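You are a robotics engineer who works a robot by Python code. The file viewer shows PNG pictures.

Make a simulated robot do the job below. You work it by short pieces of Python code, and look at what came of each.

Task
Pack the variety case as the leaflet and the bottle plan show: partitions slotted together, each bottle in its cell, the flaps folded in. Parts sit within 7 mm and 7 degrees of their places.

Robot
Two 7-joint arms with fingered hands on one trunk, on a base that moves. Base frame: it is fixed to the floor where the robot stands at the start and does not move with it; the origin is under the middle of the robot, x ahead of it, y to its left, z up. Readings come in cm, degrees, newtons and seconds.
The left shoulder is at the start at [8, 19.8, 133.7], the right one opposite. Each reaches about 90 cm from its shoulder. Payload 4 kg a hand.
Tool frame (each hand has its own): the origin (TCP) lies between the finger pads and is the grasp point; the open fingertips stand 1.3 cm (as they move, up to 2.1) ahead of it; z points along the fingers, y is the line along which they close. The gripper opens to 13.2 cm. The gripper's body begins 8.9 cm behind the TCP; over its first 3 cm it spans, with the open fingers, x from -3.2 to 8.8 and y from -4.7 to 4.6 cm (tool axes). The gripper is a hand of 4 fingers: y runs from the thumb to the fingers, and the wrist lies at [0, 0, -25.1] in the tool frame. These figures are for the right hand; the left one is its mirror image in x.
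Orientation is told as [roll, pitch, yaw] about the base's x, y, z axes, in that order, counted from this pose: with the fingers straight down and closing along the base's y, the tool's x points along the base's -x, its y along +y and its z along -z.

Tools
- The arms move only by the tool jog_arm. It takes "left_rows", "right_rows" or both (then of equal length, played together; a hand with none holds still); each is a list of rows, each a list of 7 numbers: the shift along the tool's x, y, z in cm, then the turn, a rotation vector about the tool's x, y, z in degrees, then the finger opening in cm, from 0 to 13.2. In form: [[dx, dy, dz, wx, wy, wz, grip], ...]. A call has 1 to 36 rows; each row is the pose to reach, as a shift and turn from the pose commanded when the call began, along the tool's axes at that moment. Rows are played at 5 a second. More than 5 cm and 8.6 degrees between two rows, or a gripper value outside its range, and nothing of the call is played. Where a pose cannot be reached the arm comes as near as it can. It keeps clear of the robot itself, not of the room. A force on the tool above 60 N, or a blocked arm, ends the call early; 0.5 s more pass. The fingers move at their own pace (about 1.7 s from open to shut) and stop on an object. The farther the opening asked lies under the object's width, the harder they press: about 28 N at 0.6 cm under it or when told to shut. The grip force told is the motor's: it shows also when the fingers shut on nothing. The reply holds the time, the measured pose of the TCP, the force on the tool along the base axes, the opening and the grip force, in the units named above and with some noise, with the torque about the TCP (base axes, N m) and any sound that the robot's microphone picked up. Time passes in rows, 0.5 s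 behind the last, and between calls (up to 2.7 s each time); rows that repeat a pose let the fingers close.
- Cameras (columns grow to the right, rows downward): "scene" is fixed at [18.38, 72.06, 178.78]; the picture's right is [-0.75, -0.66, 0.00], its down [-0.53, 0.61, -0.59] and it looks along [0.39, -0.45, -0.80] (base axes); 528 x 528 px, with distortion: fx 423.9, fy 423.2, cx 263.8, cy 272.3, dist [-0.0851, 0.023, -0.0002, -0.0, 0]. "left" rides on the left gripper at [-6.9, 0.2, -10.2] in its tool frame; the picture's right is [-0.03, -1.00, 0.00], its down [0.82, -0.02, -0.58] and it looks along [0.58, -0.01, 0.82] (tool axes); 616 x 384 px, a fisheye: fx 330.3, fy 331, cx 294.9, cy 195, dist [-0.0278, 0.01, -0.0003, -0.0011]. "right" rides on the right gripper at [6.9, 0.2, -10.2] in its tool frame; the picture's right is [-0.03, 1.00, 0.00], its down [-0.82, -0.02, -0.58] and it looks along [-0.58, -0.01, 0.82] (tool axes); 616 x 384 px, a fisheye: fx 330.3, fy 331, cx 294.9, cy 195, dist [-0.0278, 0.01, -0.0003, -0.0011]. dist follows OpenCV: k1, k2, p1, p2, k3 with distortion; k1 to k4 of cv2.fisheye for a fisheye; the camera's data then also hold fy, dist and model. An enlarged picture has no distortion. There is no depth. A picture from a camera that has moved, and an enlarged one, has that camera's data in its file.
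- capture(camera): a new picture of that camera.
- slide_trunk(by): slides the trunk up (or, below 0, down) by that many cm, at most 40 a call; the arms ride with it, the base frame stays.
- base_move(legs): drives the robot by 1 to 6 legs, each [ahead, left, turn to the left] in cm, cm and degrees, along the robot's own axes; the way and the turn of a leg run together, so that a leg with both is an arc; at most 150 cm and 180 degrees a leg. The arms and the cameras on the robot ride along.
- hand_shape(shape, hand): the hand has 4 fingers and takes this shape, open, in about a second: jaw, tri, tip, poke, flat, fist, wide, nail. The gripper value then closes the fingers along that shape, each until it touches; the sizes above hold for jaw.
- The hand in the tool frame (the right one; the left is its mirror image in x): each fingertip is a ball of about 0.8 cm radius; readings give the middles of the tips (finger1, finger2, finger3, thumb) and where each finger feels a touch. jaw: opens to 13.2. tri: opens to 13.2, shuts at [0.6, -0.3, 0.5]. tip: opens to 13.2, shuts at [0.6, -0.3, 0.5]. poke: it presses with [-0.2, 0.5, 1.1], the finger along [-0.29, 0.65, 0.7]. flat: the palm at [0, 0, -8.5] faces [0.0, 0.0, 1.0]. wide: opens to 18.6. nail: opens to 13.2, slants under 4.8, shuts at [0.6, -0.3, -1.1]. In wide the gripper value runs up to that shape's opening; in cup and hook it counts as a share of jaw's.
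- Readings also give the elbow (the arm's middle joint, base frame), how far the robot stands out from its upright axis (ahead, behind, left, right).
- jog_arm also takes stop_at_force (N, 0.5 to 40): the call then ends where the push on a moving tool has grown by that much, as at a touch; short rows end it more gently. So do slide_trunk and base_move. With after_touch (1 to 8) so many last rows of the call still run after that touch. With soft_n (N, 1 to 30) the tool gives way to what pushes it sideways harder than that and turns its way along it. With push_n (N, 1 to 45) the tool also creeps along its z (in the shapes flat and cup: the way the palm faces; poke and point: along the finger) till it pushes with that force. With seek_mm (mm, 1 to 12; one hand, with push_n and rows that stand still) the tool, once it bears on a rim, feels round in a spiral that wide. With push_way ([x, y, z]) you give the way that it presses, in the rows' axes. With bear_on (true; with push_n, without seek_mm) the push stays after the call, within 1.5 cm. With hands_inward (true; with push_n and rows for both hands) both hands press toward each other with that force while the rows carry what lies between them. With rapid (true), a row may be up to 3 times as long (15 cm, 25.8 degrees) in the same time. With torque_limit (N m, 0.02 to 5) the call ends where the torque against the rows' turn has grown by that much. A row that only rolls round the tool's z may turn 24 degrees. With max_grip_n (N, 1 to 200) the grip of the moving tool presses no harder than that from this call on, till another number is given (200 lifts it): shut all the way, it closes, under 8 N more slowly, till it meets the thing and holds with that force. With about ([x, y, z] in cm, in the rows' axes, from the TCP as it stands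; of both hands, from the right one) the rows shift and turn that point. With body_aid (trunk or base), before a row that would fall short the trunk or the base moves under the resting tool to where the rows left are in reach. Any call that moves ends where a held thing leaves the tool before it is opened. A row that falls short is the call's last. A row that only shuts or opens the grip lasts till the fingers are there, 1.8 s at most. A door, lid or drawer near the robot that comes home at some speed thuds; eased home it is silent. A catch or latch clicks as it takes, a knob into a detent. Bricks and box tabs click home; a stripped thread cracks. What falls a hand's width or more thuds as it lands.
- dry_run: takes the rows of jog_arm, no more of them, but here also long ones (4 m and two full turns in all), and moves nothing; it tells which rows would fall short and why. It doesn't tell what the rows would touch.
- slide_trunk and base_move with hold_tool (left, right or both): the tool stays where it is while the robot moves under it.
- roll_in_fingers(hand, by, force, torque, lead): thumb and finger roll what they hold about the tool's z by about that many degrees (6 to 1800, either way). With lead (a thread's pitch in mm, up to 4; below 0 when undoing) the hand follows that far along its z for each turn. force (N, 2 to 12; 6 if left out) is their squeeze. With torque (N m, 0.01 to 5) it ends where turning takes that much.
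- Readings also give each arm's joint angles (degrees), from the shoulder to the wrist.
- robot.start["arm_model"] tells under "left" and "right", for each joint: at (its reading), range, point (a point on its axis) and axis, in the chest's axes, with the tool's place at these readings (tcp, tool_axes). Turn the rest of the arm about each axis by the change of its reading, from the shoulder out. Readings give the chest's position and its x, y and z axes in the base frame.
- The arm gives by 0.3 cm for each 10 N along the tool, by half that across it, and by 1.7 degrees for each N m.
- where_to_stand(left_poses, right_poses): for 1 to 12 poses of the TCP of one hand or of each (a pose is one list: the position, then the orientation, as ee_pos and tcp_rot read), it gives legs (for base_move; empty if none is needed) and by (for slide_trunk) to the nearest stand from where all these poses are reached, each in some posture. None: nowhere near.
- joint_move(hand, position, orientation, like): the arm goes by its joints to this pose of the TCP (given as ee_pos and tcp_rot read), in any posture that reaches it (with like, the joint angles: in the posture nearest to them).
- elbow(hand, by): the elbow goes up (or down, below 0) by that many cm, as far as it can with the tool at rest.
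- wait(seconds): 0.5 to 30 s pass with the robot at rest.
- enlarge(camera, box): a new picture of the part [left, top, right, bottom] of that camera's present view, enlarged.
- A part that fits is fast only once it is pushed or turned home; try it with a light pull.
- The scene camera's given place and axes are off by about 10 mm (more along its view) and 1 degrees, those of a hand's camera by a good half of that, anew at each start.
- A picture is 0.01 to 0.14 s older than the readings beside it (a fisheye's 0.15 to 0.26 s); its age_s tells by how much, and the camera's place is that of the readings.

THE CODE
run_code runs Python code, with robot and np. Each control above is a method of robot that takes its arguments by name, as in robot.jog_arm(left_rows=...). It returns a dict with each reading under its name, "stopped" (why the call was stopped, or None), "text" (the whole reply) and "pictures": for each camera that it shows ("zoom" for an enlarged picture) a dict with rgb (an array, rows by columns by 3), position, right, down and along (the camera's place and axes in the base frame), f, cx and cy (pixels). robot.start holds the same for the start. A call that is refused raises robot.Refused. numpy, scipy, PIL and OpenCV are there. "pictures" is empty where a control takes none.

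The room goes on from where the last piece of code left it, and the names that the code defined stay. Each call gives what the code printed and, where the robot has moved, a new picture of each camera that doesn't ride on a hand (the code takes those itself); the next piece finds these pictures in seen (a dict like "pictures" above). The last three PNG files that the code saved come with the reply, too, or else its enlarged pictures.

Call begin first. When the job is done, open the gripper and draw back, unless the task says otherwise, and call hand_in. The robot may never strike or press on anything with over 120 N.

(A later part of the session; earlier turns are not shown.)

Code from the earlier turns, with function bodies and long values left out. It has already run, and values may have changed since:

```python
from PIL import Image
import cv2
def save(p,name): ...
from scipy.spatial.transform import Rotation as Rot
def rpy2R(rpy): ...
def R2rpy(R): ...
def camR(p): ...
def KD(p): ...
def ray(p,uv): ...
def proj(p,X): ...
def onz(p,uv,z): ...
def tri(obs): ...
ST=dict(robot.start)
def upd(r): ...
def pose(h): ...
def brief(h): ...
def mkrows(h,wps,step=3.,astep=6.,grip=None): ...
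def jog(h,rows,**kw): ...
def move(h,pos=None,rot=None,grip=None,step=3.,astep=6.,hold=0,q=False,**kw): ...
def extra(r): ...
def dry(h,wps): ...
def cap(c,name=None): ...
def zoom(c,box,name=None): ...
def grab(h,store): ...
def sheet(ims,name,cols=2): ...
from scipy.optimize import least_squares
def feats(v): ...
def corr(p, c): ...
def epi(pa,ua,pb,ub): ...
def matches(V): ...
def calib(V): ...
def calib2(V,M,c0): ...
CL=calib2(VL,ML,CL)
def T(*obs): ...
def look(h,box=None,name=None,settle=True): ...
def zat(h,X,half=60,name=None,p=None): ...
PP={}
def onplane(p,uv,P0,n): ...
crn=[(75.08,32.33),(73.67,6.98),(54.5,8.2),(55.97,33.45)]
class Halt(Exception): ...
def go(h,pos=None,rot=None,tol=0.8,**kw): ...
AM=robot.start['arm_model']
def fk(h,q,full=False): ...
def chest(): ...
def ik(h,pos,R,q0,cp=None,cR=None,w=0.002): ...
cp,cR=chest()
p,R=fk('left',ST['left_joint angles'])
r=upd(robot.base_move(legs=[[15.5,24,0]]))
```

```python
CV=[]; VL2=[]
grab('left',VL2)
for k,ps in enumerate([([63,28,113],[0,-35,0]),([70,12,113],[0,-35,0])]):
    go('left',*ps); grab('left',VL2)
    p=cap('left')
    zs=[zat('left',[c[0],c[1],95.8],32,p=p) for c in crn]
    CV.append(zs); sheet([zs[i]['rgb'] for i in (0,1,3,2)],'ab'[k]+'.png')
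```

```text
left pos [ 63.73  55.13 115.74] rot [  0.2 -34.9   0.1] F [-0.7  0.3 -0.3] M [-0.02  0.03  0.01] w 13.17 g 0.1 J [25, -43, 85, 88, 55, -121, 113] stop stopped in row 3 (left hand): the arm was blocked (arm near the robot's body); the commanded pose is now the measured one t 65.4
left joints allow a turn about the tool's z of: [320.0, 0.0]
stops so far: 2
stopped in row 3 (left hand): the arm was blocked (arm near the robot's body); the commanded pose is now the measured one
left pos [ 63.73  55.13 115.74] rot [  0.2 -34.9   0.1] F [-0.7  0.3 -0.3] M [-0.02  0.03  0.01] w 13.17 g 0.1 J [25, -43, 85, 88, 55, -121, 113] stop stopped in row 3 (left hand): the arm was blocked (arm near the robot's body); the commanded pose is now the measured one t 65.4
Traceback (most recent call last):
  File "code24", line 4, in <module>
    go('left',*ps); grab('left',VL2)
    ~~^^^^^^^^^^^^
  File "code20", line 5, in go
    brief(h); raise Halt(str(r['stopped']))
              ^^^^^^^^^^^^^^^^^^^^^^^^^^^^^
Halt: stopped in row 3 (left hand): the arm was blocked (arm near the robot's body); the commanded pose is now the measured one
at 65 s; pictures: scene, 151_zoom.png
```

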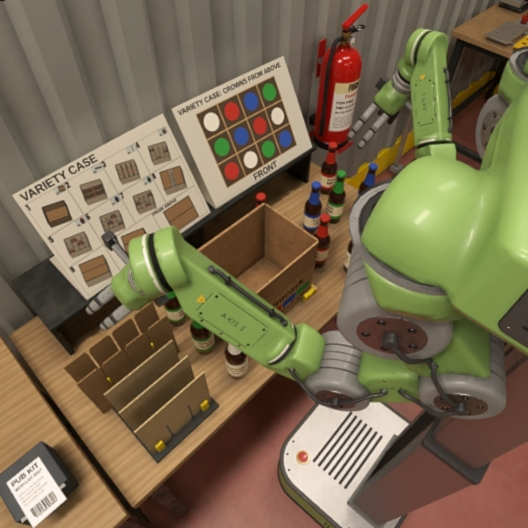

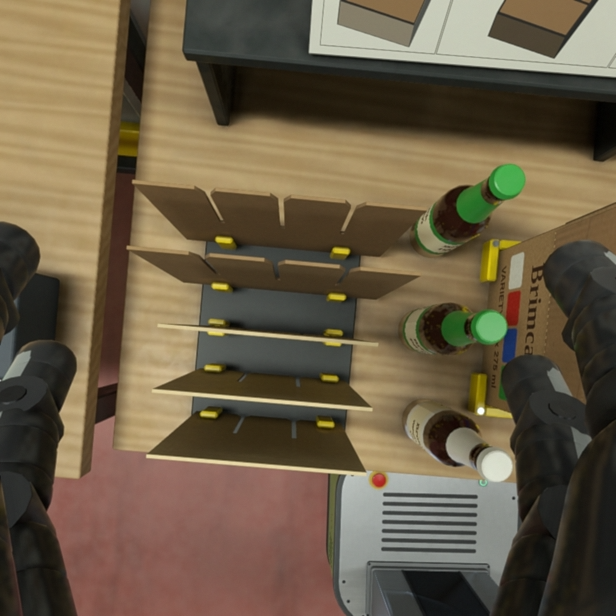

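```python
def dryrows(h,rows):
    t=robot.dry_run(**{h+'_rows':rows[:36]})['text']; return t.startswith('every row'),t.split('\n')[0]
def go(h,pos=None,rot=None,tol=0.8,check=True,**kw):
    if check:
        p0,Ra=pose(h); rows=mkrows(h,[(p0 if pos is None else pos,Ra if rot is None else rot)],kw.get('step',3.),kw.get('astep',6.),kw.get('grip'))
        if len(rows)>36: rows=rows[::-1][::int(np.ceil(len(rows)/36))][::-1]
        ok,t=dryrows(h,rows)
        if not ok: raise Halt('dry: '+t)
    r=move(h,pos,rot,**kw)
    if r['stopped'] or (pos is not None and np.linalg.norm(pose(h)[0]-np.array(pos))>tol): 
        brief(h); raise Halt(str(r['stopped']))
    return r
go('left',[70,58,116],[0,-35,0])
r=upd(robot.elbow(hand='left',by=6)); brief('left'); print(ST['left_elbow'],extra(r))
print(dryrows('left',mkrows('left',[([70,40,115],[0,-35,0]),([66,28,113],[0,-35,0])])))
```

```text
left pos [ 70.11  58.07 116.  ] rot [ -0.2 -35.1   0. ] F [-0.3 -0.3  0.3] M [-0.02 -0.02  0.01] w 13.17 g 0.0 J [25, -26, 83, 71, 54, -118, 111] stop None t 66.5
left pos [ 69.87  57.83 115.9 ] rot [ -0.1 -35.3   0.1] F [-0.2 -0.4  0.9] M [-0.03  0.01 -0.02] w 13.17 g 0.0 J [25, -29, 86, 69, 51, -113, 107] stop None t 67.3
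[30.86, 46.9, 121.55] left hand out of reach, approached as far as the arm can: row 1
stops so far: 2
(True, 'every row is in reach')
at 67 s; pictures: scene
```

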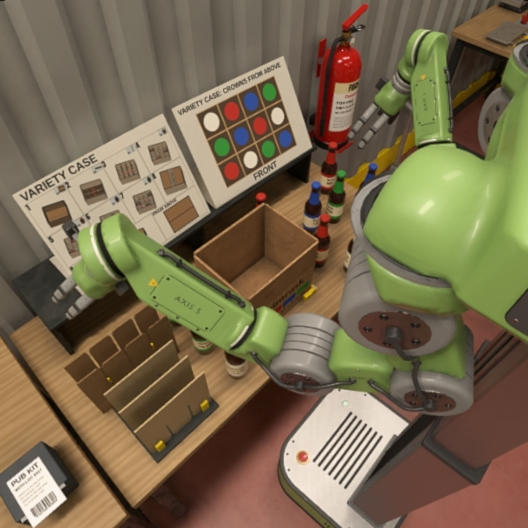

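```python
CV=[]
go('left',[72,42,115],[0,-35,0])
for k,ps in enumerate([([69,28,113],[0,-35,0]),([68,12,113],[0,-35,0])]):
    go('left',*ps); grab('left',VL2)
    p=cap('left')
    zs=[zat('left',[c[0],c[1],95.8],32,p=p) for c in crn]
    CV.append(zs); sheet([zs[i]['rgb'] for i in (0,1,3,2)],'ab'[k]+'.png')
```

```text
left pos [ 71.99  41.97 115.15] rot [  0.2 -34.9  -0.1] F [ 0.3 -0.1  1. ] M [-0.02 -0.02  0.  ] w 13.17 g 0.0 J [-2, -31, 85, 72, 35, -111, 128] stop None t 69.0
left pos [ 68.87  27.95 113.14] rot [  0.2 -34.9  -0.2] F [0.4 0.7 0.1] M [-0.03  0.01 -0.03] w 13.17 g 0.0 J [-26, -32, 85, 70, 20, -110, 148] stop None t 70.4
left pos [ 68.17  11.85 113.02] rot [  0.1 -35.    0. ] F [-1.2 -0.2 -0.3] M [ 0.02 -0.01  0.02] w 13.17 g 0.0 J [-46, -8, 78, 48, 12, -112, 167] stop None t 72.6
at 73 s; pictures: scene, a.png, b.png
```

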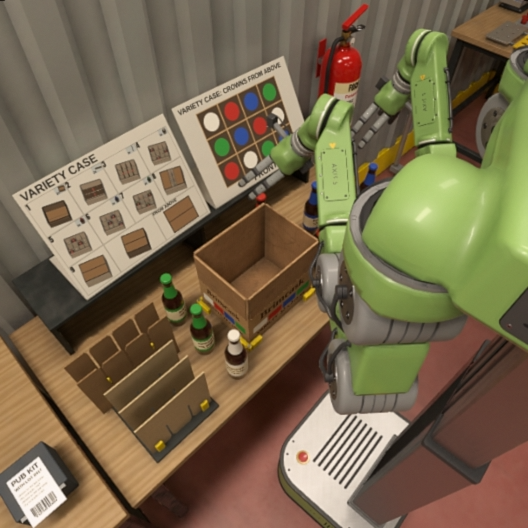

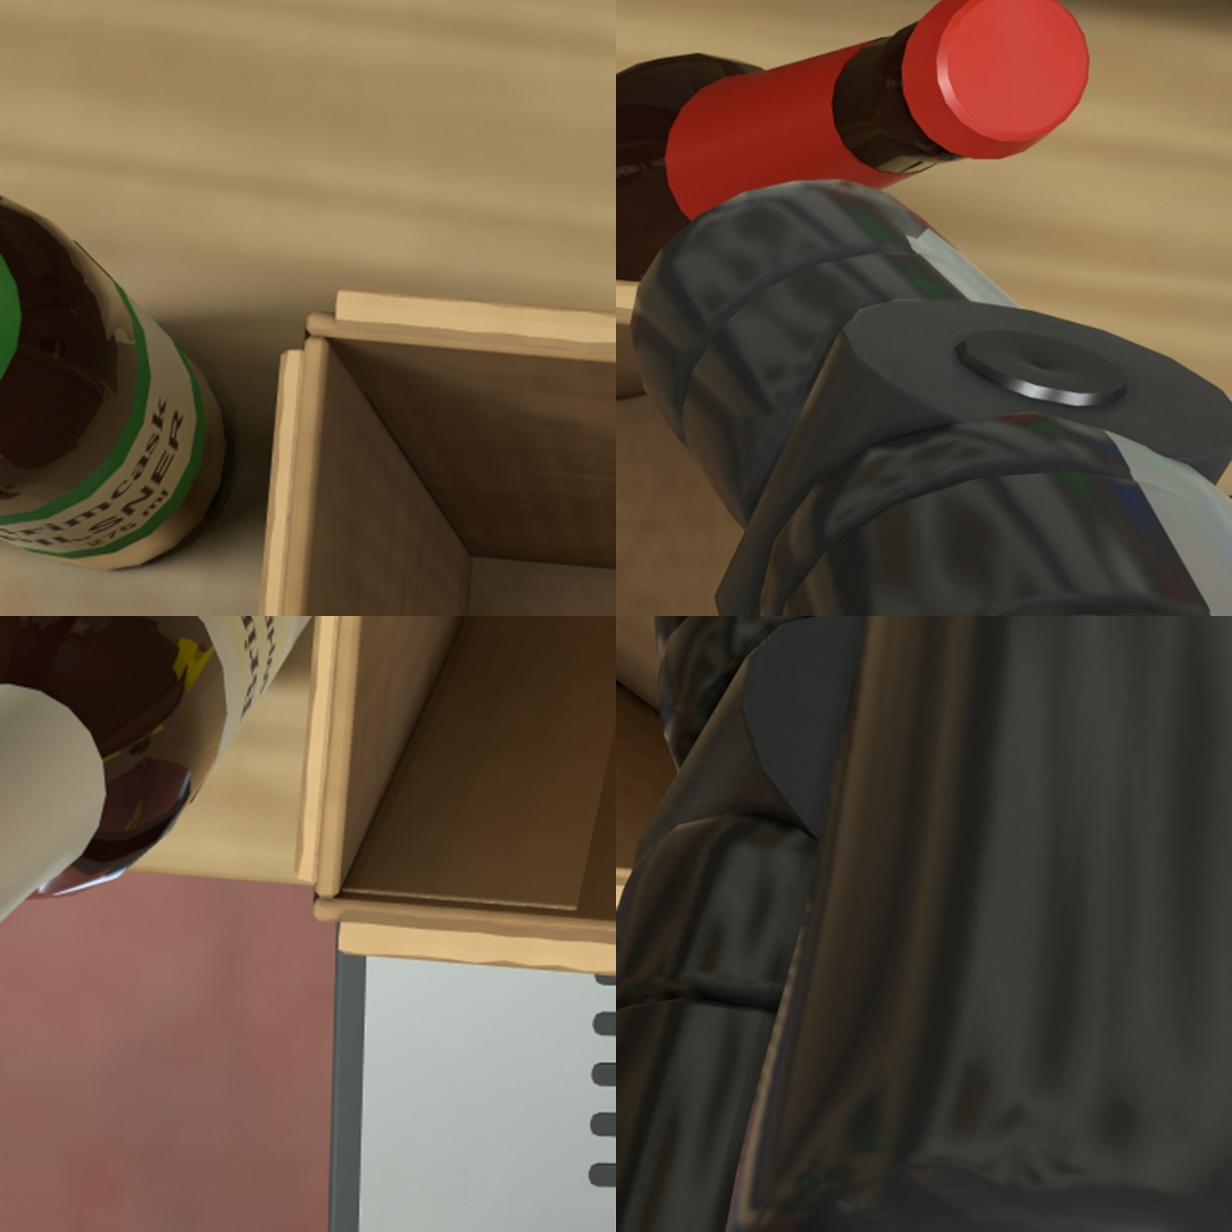

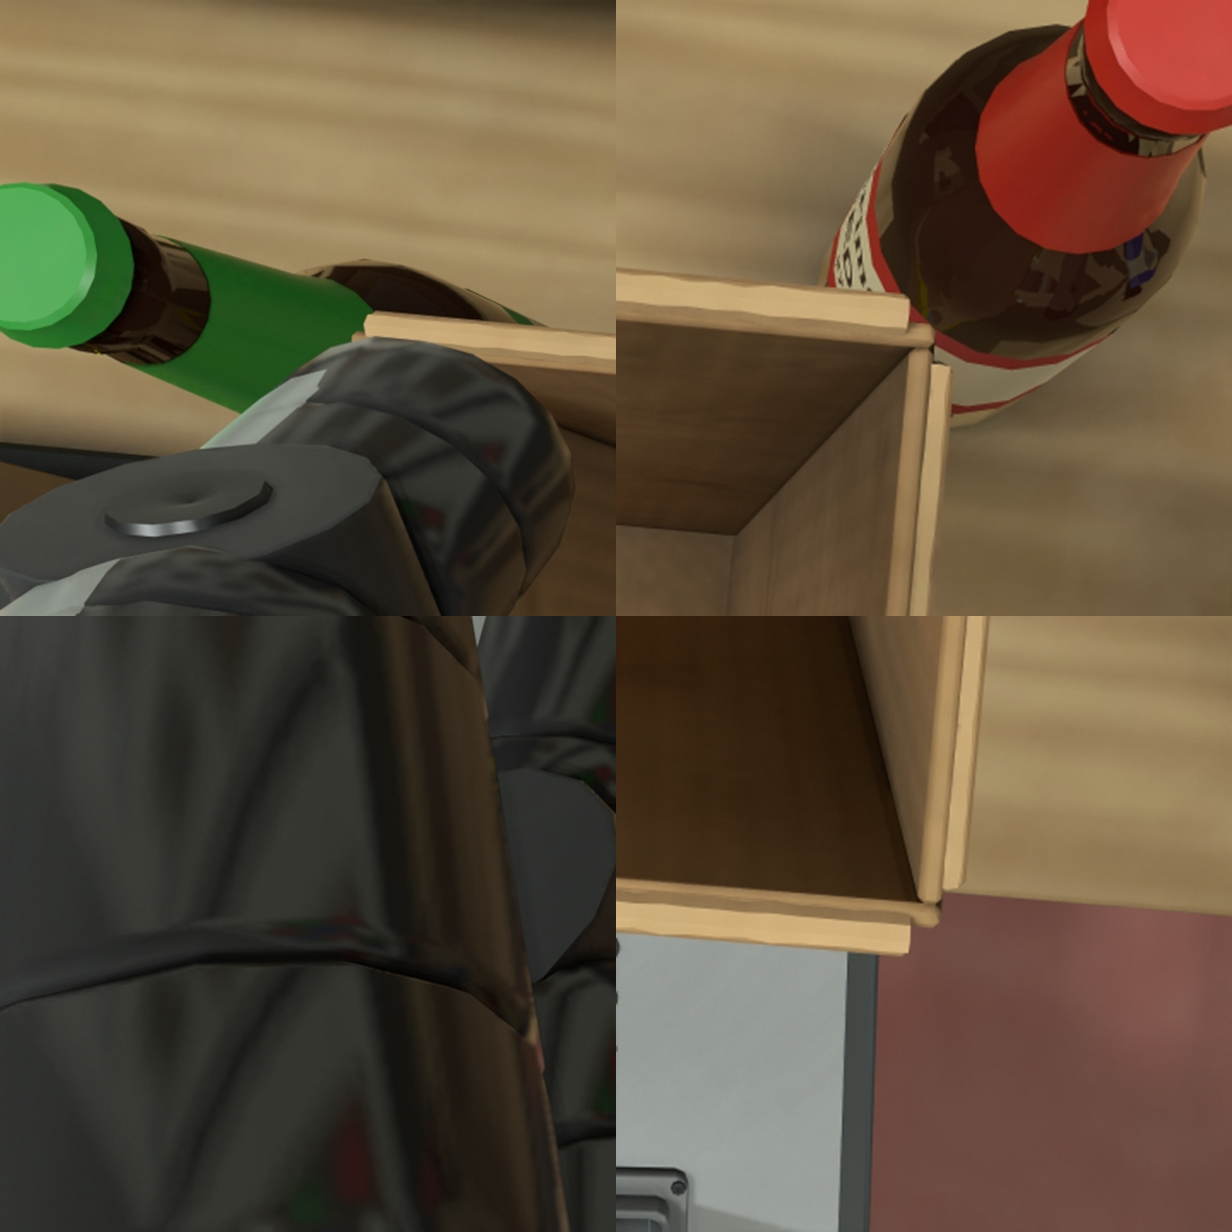

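```python
go('left',[66,20,117],[0,-35,0]); grab('left',VL2)
p=cap('left')
zs=[zat('left',[c[0],c[1],95.8],32,p=p) for c in crn]
CV.append(zs); sheet([zs[i]['rgb'] for i in (0,1,3,2)],'a.png')
zf=[zat('left',[c[0],c[1],72.8],22,p=p) for c in crn]
sheet([cv2.convertScaleAbs(zf[i]['rgb'],alpha=1.8) for i in (0,1,3,2)],'b.png')
```

```text
left pos [ 65.94  20.14 117.01] rot [ -0.3 -35.2  -0.1] F [0.8 0.2 0.7] M [0.   0.03 0.01] w 13.17 g 0.1 J [-40, -24, 88, 64, 20, -122, 163] stop None t 74.4
at 75 s; pictures: scene, a.png, b.png
```

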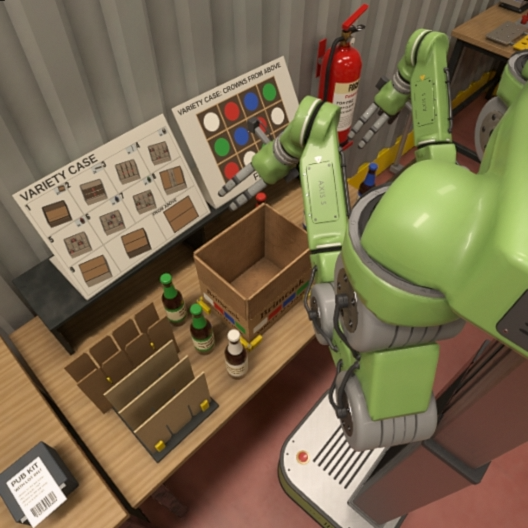

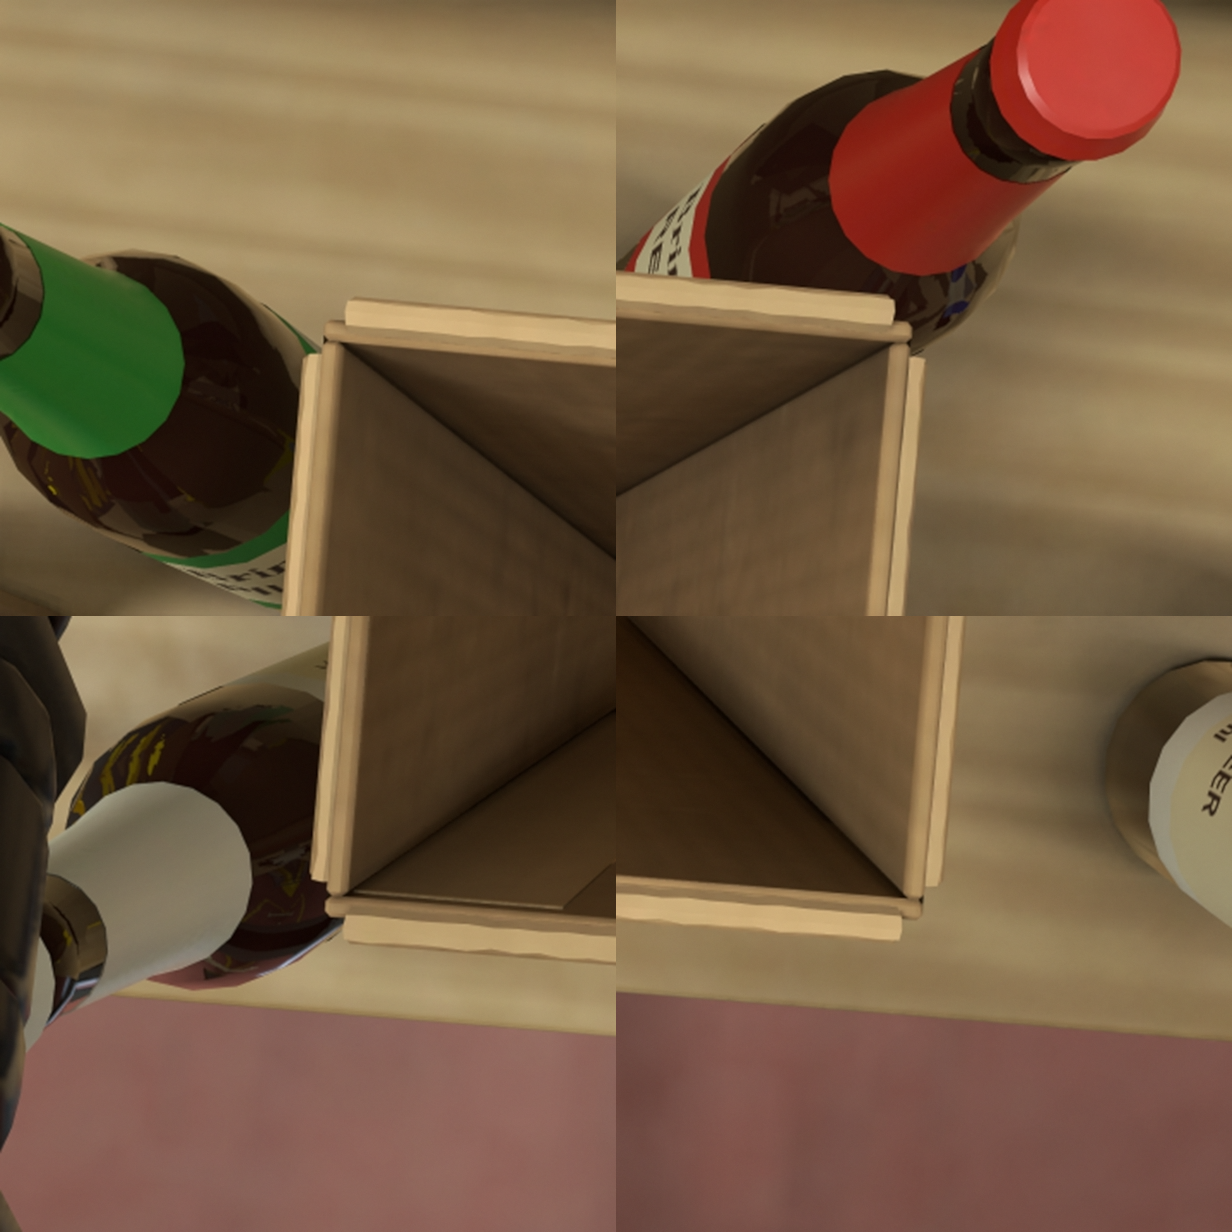

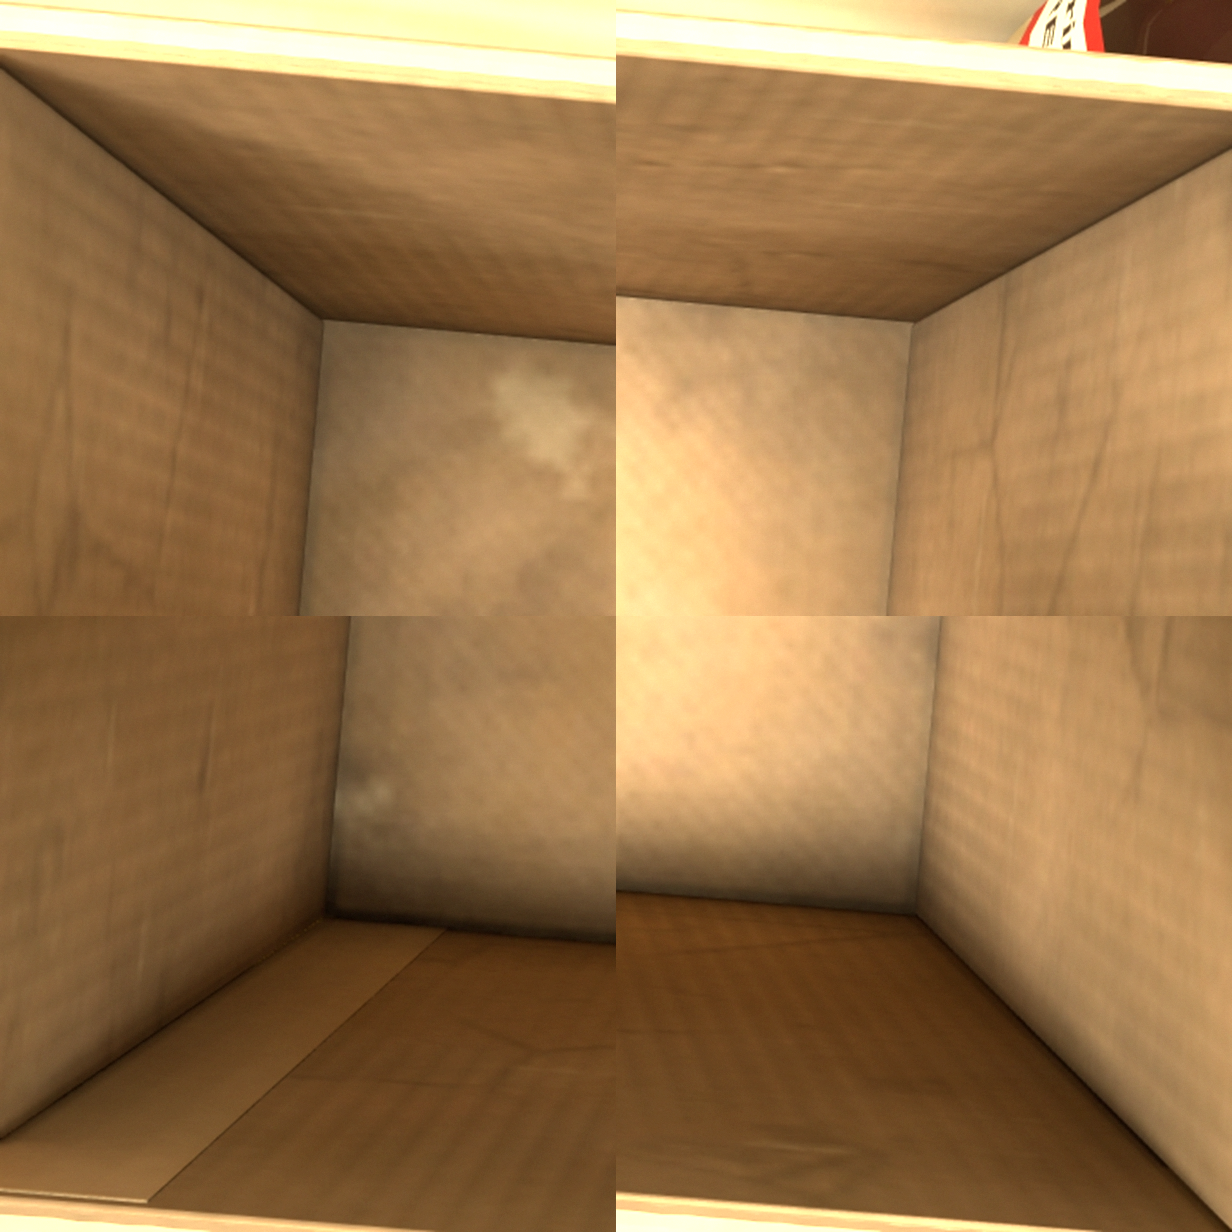

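```python
sg=[(1,1),(1,-1),(-1,-1),(-1,1)]
obs=[(CV[0][0],0,1,(328,338)),(CV[0][3],3,1,(341,280)),(CV[1][1],1,1,(292,346)),(CV[1][2],2,1,(302,284)),
(CV[2][0],0,1,(342,343)),(CV[2][1],1,1,(274,342)),(CV[2][3],3,1,(349,279)),(CV[2][2],2,1,(287,279)),
(zf[0],0,0,(323,319)),(zf[1],1,0,(298,323)),(zf[3],3,0,(328,299)),(zf[2],2,0,(301,298)),(CV[0][0],0,0,(470,556)),(CV[1][1],1,0,(118,535))]
def cpt(x,i,top):
    a=np.radians(x[2]); u,v=sg[i][0]*x[3]/2,sg[i][1]*x[4]/2
    return np.array([x[0]+u*np.cos(a)-v*np.sin(a),x[1]+u*np.sin(a)+v*np.cos(a),x[5] if top else x[6]])
def f(x): return np.concatenate([(proj(p,cpt(x,i,t))-uv)/p['f']*np.linalg.norm(cpt(x,i,t)-p['position']) for p,i,t,uv in obs])
s=least_squares(f,[64.8,20.2,-3.3,19,25.3,95.8,72.7]); print(s.x,s.fun.reshape(-1,2)); CASE=s.x
print(onz(VL2[0]['z'] and corr(VL2[0]['z'],CL),[(507,181),(490,327),(494,465)],92.05))
print(onz(corr(VL2[0]['z'],CL),[(133,181),(128,248),(417,274),(158,325),(378,344),(153,391),(372,409),(147,456),(366,470)],91.6))
```

```text
[64.78 20.23 -3.36 18.85 25.19 95.71 72.51] [[-0.03 -0.03]
 [-0.07 -0.1 ]
 [-0.04 -0.08]
 [-0.08 -0.04]
 [ 0.03  0.06]
 [ 0.07  0.06]
 [-0.01  0.02]
 [ 0.08  0.04]
 [ 0.06  0.09]
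 [ 0.01  0.05]
 [-0.05  0.08]
 [ 0.01 -0.01]
 [ 0.07 -0.01]
 [-0.05 -0.12]]
[[77.13 40.89 92.05]
 [64.93 41.93 92.05]
 [53.38 41.21 92.05]]
[[76.26 72.06 91.6 ]
 [70.68 72.34 91.6 ]
 [69.24 48.06 91.6 ]
 [64.32 69.69 91.6 ]
 [63.25 51.18 91.6 ]
 [58.78 69.97 91.6 ]
 [57.74 51.52 91.6 ]
 [53.31 70.33 91.6 ]
 [52.56 51.88 91.6 ]]
at 75 s; pictures: none, as the robot has not moved
```

```python
CY=CASE[2]; CC=CASE[:2].copy()
ex=np.array([np.cos(np.radians(CY)),np.sin(np.radians(CY)),0]); ey=np.array([-ex[1],ex[0],0]); ez=np.array([0,0,1.])
def C(u,v,z): return np.r_[CC,0]+u*ex+v*ey+z*ez
def toC(X):
    d=np.array(X,float)-np.r_[CC,0]; return d@np.array([ex,ey,ez]).T
go('left',[70,35,110],[0,-10,-50],grip=3)
go('left',[70.2,59.9,102],[0,0,-93.2],grip=3)
print(ST['left_fingertips'])
p=look('left',name='a.png')
```

```text
left pos [ 70.18  35.16 109.92] rot [ -0.1 -10.  -50.1] F [-0.6  0.3 -0.6] M [-0.02 -0.03  0.  ] w 2.81 g 0.0 J [-6, -7, 84, 41, 64, -143, 106] stop None t 77.4
left pos [ 70.02  59.88 102.04] rot [ -0.1   0.  -93.3] F [ 0.6 -0.4 -0.5] M [-0.02  0.02  0.01] w 2.86 g 0.2 J [20, 9, 55, 47, 57, -144, 34] stop None t 80.4
[[-1.74, 2.25, 0.56], [1.87, 2.24, 0.5], [1.78, -2.27, 0.56], [-1.78, -2.32, 0.47]]
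at 81 s; pictures: scene, a.png
```

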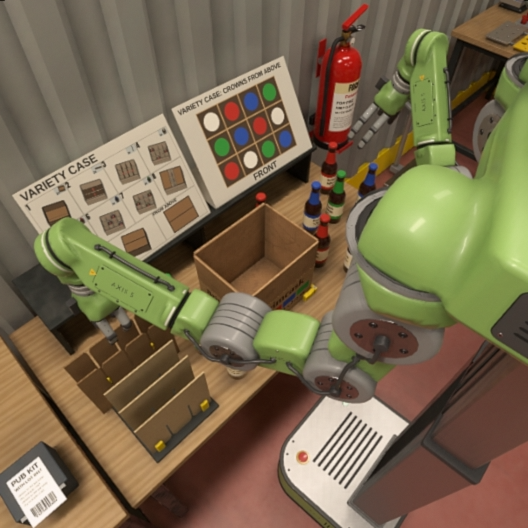

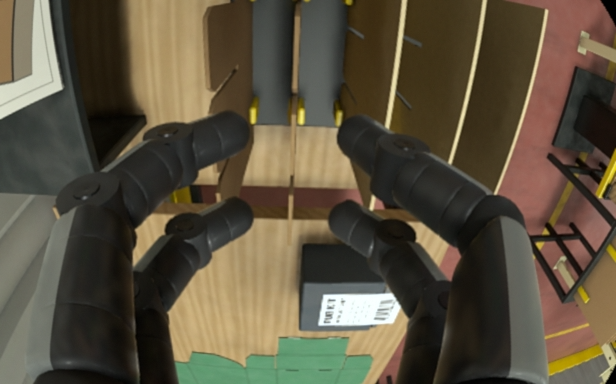

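```python
def intool(h,p,uv,xt):
    P,R=pose(h); X=onplane(p,uv,P+R[:,0]*xt,R[:,0]); return (X-P)@R
print(intool('left',p,[(232,133),(360,137),(172,148),(410,160),(92,205),(492,222),(55,205),(525,215),(85,330),(495,330),(35,330),(545,330)],-1.8))
print(intool('left',p,[(236,214),(347,218),(190,232),(395,238),(150,290),(435,295)],1.8))
z=look('left',[200,20,400,220],'a.png')
P,R=pose('left')
im=z['rgb'].copy()
for X in [PP['L_near'][0],PP['L_near'][1],(PP['L_near'][0]+PP['L_near'][1])/2]:
    print(proj(z,X+[0,0,.3]))
for t in ST['left_fingertips']:
    u=proj(z,P+R@np.array(t)); cv2.circle(im,tuple(int(a) for a in u),int(z['f']*.8/np.linalg.norm(P+R@np.array(t)-z['position'])),(255,0,0),1)
Image.fromarray(im).save('a.png')
```

```text
[[-1.8   2.18  1.01]
 [-1.8  -2.41  1.03]
 [-1.8   4.07 -0.18]
 [-1.8  -3.86 -0.5 ]
 [-1.8   5.47 -3.46]
 [-1.8  -5.46 -3.66]
 [-1.8   6.86 -3.56]
 [-1.8  -6.96 -3.34]
 [-1.8   3.73 -7.18]
 [-1.8  -3.97 -6.94]
 [-1.8   4.93 -7.49]
 [-1.8  -5.27 -7.19]]
[[ 1.8   2.25  0.91]
 [ 1.8  -2.34  0.87]
 [ 1.8   3.93 -0.34]
 [ 1.8  -4.16 -0.33]
 [ 1.8   4.64 -3.37]
 [ 1.8  -5.02 -3.25]]
[270.81 679.09]
[ 297.34 -546.2 ]
[279.43 281.05]
at 81 s; pictures: scene, a.png
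```

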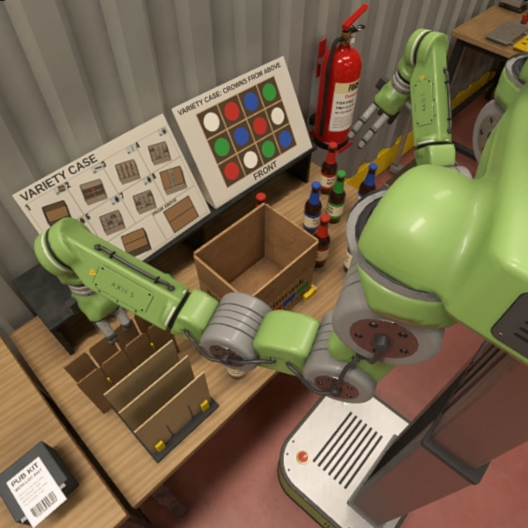

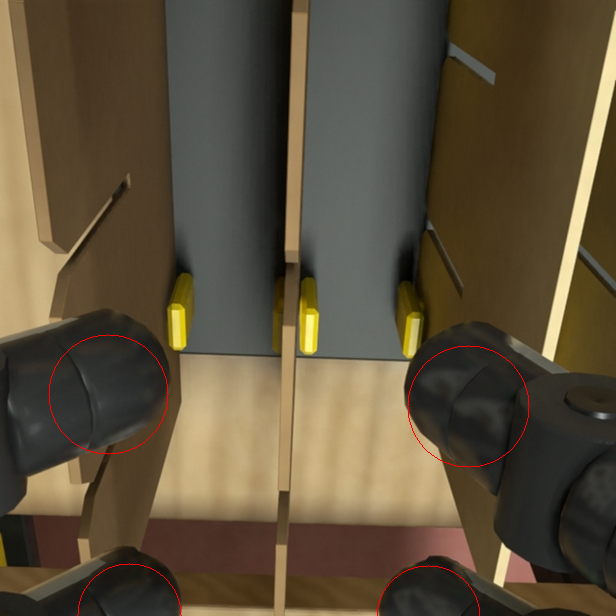

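```python
print(onz(z,[(301,14),(292,255),(289,330),(284,485),(282,550),(280,605)],91.75))
print(onz(z,[(291,320),(294,280)],76))
go('left',[70.1,59.95,95],[0,0,-93.2],grip=2.2)
z=look('left',[200,0,400,200],'a.png')
z2=look('left',[200,150,400,350],'b.png',settle=False)
```

```text
[[69.61 54.64 91.75]
 [69.9  59.31 91.75]
 [70.01 61.08 91.75]
 [70.26 65.39 91.75]
 [70.38 67.52 91.75]
 [70.5  69.5  91.75]]
[[70.21 66.9  76.  ]
 [70.04 65.2  76.  ]]
left pos [70.36 59.92 94.92] rot [ -0.1  -0.1 -93.3] F [-0.6  0.3  0.7] M [ 0.01 -0.03  0.  ] w 2.03 g 0.0 J [20, 11, 42, 50, 46, -129, 24] stop None t 82.5
at 83 s; pictures: scene, a.png, b.png
```

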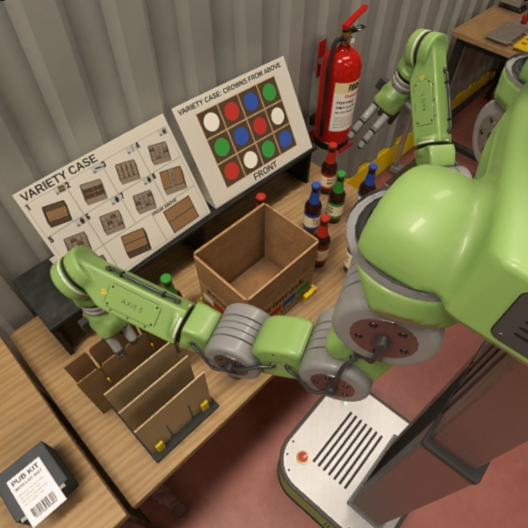

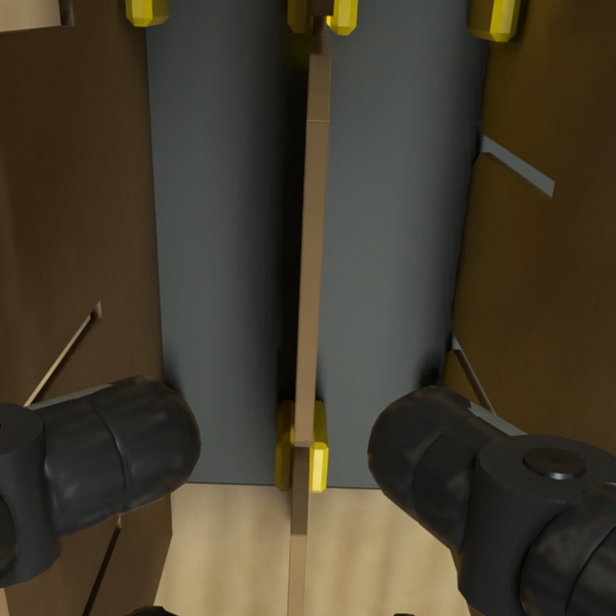

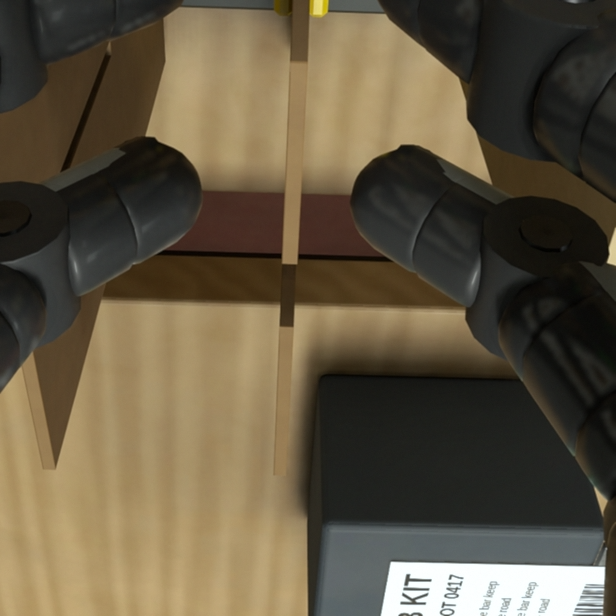

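```python
A=onz(z,[(318,121),(302,444),(298,535)],91.75); B=onz(z2,[(298,62),(290,264),(286,327),(280,474)],91.75); print(A,B)
Q=[]
for i in range(6):
    upd(robot.wait(seconds=0.5)); Q.append(np.r_[ST['left_ee_pos'],ST['left_tcp_rot'],ST['left_ft_force'],ST['left_moment']])
print(np.array(Q))
```

```text
[[69.82 54.63 91.75]
 [70.11 59.2  91.75]
 [70.21 60.9  91.75]] [[70.21 60.91 91.75]
 [70.46 65.44 91.75]
 [70.59 67.21 91.75]
 [70.88 72.26 91.75]]
[[ 70.31  59.89  94.94  -0.1    0.   -93.3    0.4   -0.1    0.6   -0.01  -0.03   0.01]
 [ 70.32  59.89  94.94  -0.1    0.   -93.3    1.3    0.5    0.4    0.01   0.     0.01]
 [ 70.32  59.89  94.93  -0.1    0.   -93.3   -0.6   -0.1   -0.1    0.02   0.02   0.03]
 [ 70.32  59.89  94.93  -0.1    0.   -93.3    0.3    0.4   -0.3   -0.01   0.02   0.  ]
 [ 70.32  59.89  94.94  -0.1    0.   -93.3   -0.3   -0.3   -0.1    0.02   0.02   0.01]
 [ 70.32  59.89  94.94  -0.1    0.   -93.3   -0.2   -0.6   -0.3    0.01  -0.04  -0.01]]
at 86 s; pictures: scene
```

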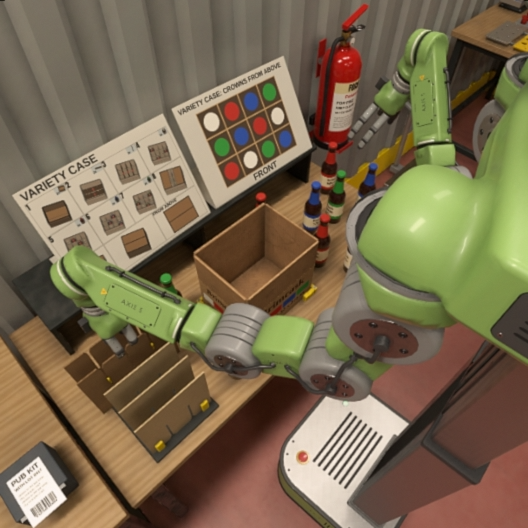

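```python
go('left',[70.16,60.05,90.7],[0,0,-93.3],step=1.5,stop_at_force=6)
z=look('left',[200,60,400,260],'a.png')
def grip(h,g,n=2,**kw):
    r=jog(h,[[0,0,0,0,0,0,g]]*n,**kw); brief(h); print(extra(r)); 
    print([l for l in r['text'].split('\n') if l.startswith(h) and ('touch' in l or 'fingertips' in l)]); return r
r=grip('left',0,3,max_grip_n=15)
z=look('left',[200,60,400,260],'b.png')
```

```text
left pos [70.11 59.95 90.77] rot [ -0.1  -0.1 -93.3] F [ 0.8 -0.6 -0.1] M [-0.03  0.02  0.03] w 2.04 g 0.0 J [20, 12, 36, 49, 41, -120, 18] stop None t 88.1
left pos [70.08 59.94 90.77] rot [ -0.1   0.  -93.3] F [0.2 0.3 0.3] M [-0.01  0.    0.  ] w 0.0 g 15.7 J [20, 12, 36, 49, 41, -120, 18] stop None t 90.4
left joints allow a turn about the tool's z of: [190.0, -160.0]
stops so far: 2
['left_fingertips: [[-1.76, 0.58, 0.53], [1.85, 0.56, 0.55], [1.8, -0.7, 0.5], [-1.79, -0.78, 0.48]]', 'left_touch: [[-1.8, 0.09, 0.45], [1.85, 0.11, 0.51], [1.78, -0.18, 0.46], [-1.83, -0.06, 0.57]]']
at 91 s; pictures: scene, a.png, b.png
```

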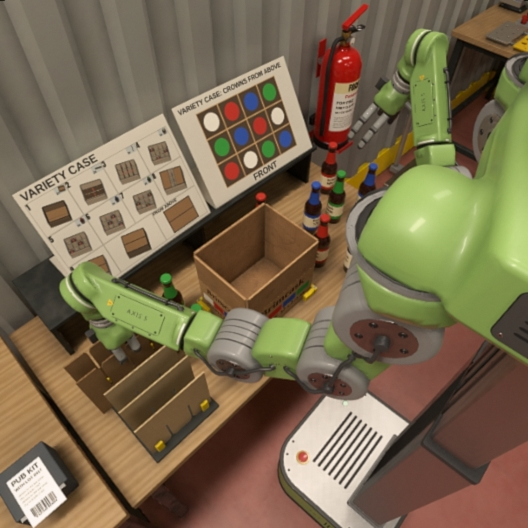

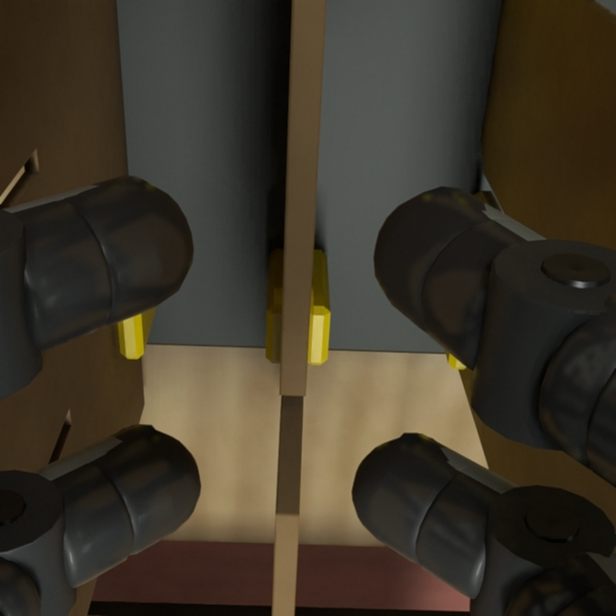

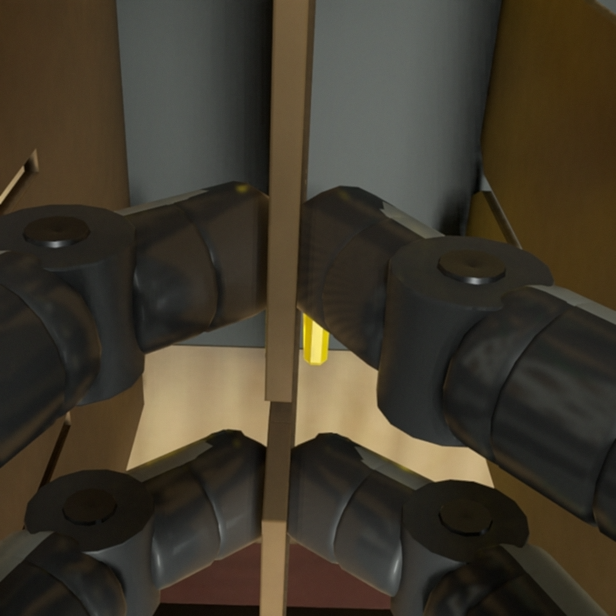

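```python
G0=pose('left')
go('left',G0[0]+[0,0,5],step=1,stop_at_force=8)
go('left',[70.1,59.95,114.6],[0,0,-93.3],step=2.5)
z=look('left',[200,0,400,200],'a.png')
print(ST['left_fingertips'],ST.get('left_touch'))
zs=zoom('scene',[40,200,240,400],'b.png')
```

```text
left pos [70.07 60.05 95.74] rot [  0.    0.  -93.3] F [ 0.   0.6 -0.8] M [-0.04 -0.01 -0.05] w 0.0 g 14.9 J [20, 10, 45, 49, 47, -130, 24] stop None t 93.3
left pos [ 70.    59.84 114.46] rot [  0.2   0.2 -92.9] F [ 0.2 -0.2 -0.5] M [ 0.04 -0.02  0.01] w 0.0 g 15.3 J [20, 10, 80, 25, 66, -155, 43] stop None t 95.4
[[-1.76, 0.58, 0.53], [1.85, 0.56, 0.55], [1.8, -0.7, 0.5], [-1.79, -0.78, 0.48]] [[-1.81, 0.07, 0.51], [1.81, 0.05, 0.45], [1.9, -0.21, 0.53], [-1.78, -0.29, 0.56]]
at 96 s; pictures: scene, a.png, b.png
```

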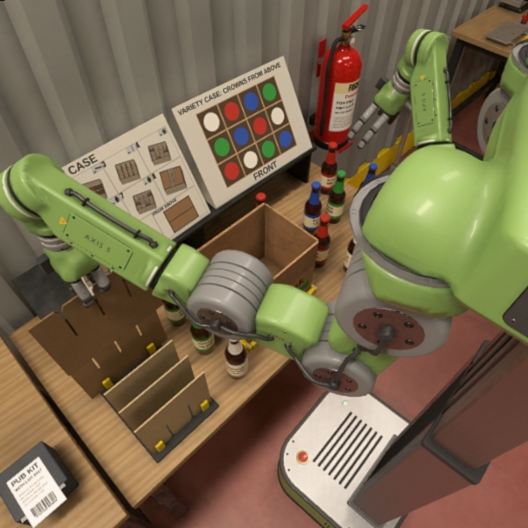

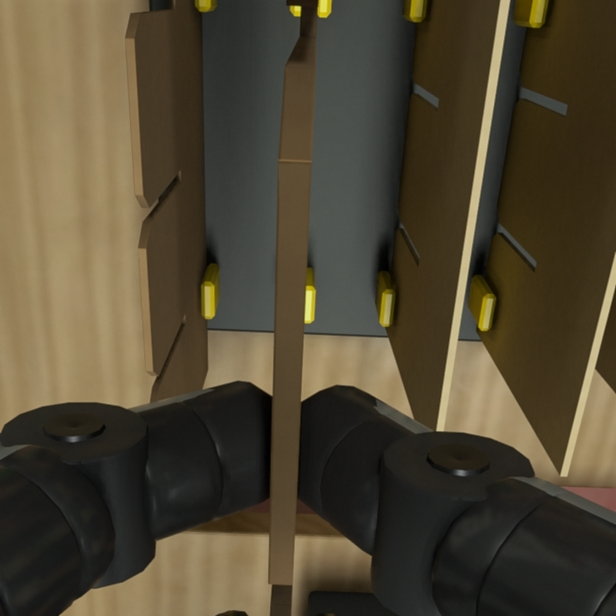

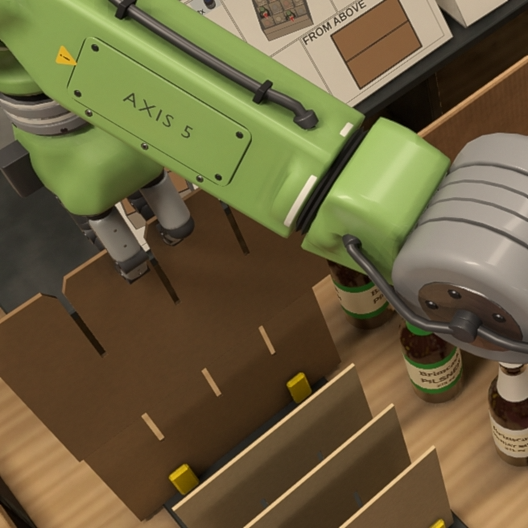

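```python
VR=[]
cands=[([62,-20,112],[0,0,0]),([62,-15,114],[15,0,45]),([64,-8,114],[25,0,90]),([66,2,114],[35,0,90]),([66,-10,114],[0,-25,120]),([66,-12,116],[0,-35,180]),([66,5,116],[0,-35,180])]
def RR(yaw,tilt,roll=0):
    # tool turned by yaw, then tilted about its own y so that the camera looks more steeply (tilt=35: camera straight down)
    return rpy2R([0,0,yaw])@Rot.from_euler('yx',[tilt,roll],degrees=True).as_matrix()
cands=[([62,-20,113],RR(0,0)),([62,-12,114],RR(45,15)),([64,-10,114],RR(90,0)),([66,0,116],RR(90,35)),([66,-15,116],RR(120,35)),([68,-15,116],RR(180,35)),([66,5,116],RR(170,35)),([70,-5,116],RR(150,15,15))]
for c in cands: print(R2rpy(c[1]),c[1]@[-.58,0,.82],dry('right',[c]).split('\n')[0][:200])
```

```text
[0. 0. 0.] [ 0.58  0.   -0.82] every row is in reach
[ 0. 15. 45.] [ 0.25  0.25 -0.94] right hand would fall short: row 1 (row 1: joint 3, 6 at its end (1 is at the shoulder); short by 2.2 cm and 13.0 degrees; no clear posture reaches the last pose from here; it does with the base 0.0 c
[ 0.  0. 90.] [ 0.    0.58 -0.82] every row is in reach
[ 0. 35. 90.] [ 0.  0. -1.] every row is in reach
[  0.  35. 120.] [-0.  0. -1.] every row is in reach
[  0.  35. 180.] [-0.  0. -1.] right hand would fall short: row 2 (row 2: joint 7 at its end (1 is at the shoulder); short by 0.5 cm and 8.0 degrees; another posture of the arm reaches the last pose; with body_aid the robot looks f
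[  0.  35. 170.] [-0.  0. -1.] every row is in reach
[-15.5   14.48 146.03] [-0.18  0.39 -0.91] every row is in reach
at 96 s; pictures: scene
```

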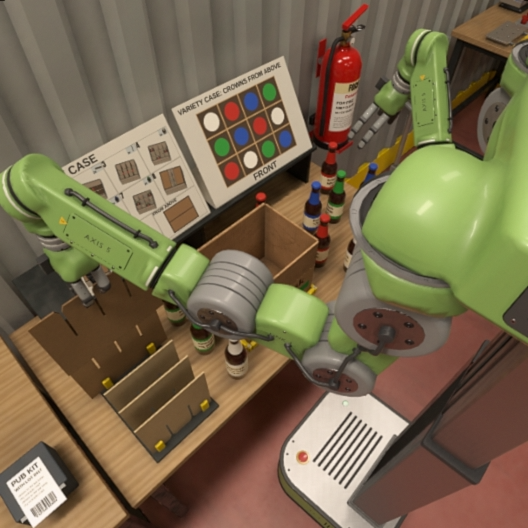

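```python
cands=[([62,-20,112],RR(0,0)),([64,-15,110],RR(45,5)),([66,-12,112],RR(90,0)),([68,0,113],RR(90,30)),([68,-18,113],RR(120,35)),([68,-15,114],RR(165,35)),([70,5,114],RR(160,35)),([72,-5,114],RR(140,15,15))]
for c in cands:
    try:
        go('right',*c); grab('right',VR)
    except Halt as e: print(e)
sheet([v['z']['rgb'] for v in VR[:4]],'a.png'); sheet([v['z']['rgb'] for v in VR[4:8]],'b.png')
```

```text
right pos [ 61.69 -20.04 111.95] rot [0.  0.1 0. ] F [0.6 0.8 0.5] M [-0.01  0.   -0.03] w 13.16 g 0.1 J [32, -4, 83, 38, 111, 158, -11] stop None t 97.9
right pos [ 63.79 -14.92 109.63] rot [ 0.   5.  45.2] F [-0.4 -0.1 -0.4] M [-0.01  0.02  0.05] w 13.16 g 0.0 J [23, -6, 86, 31, 115, 148, -40] stop None t 101.1
right pos [ 65.99 -12.01 112.01] rot [ 0.1  0.2 90.1] F [ 0.  -0.4 -0.1] M [-0.01  0.02  0.01] w 13.16 g 0.0 J [21, -4, 92, 26, 119, 148, -81] stop None t 103.6
right pos [ 68.05   0.08 113.26] rot [-0.2 30.2 89.8] F [ 0.6 -0.2  0.3] M [ 0.01  0.   -0.01] w 13.16 g 0.1 J [-11, -6, 92, 26, 85, 151, -64] stop None t 106.2
right pos [ 68.   -18.16 112.99] rot [  0.1  34.6 120.2] F [ 0.5 -1.4 -0.2] M [0.03 0.   0.  ] w 13.16 g 0.0 J [15, -23, 88, 55, 117, 116, -91] stop None t 109.1
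right pos [ 68.12 -14.86 113.97] rot [  0.1  35.2 165.3] F [0.1 1.2 0.3] M [ 0.02 -0.04 -0.01] w 13.16 g 0.0 J [26, -34, 92, 67, 152, 109, -135] stop None t 111.7
right pos [ 69.9    5.08 113.93] rot [  0.   34.9 159.9] F [-0.8  0.5 -0.2] M [0.03 0.01 0.01] w 13.16 g 0.1 J [-10, -36, 91, 70, 125, 115, -103] stop None t 114.6
right pos [ 72.1   -5.17 113.88] rot [-15.2  14.6 136. ] F [ 0.4 -0.7 -0.1] M [0.01 0.03 0.  ] w 13.16 g 0.1 J [14, -14, 90, 48, 139, 131, -107] stop None t 116.9
at 118 s; pictures: scene, a.png, b.png
```

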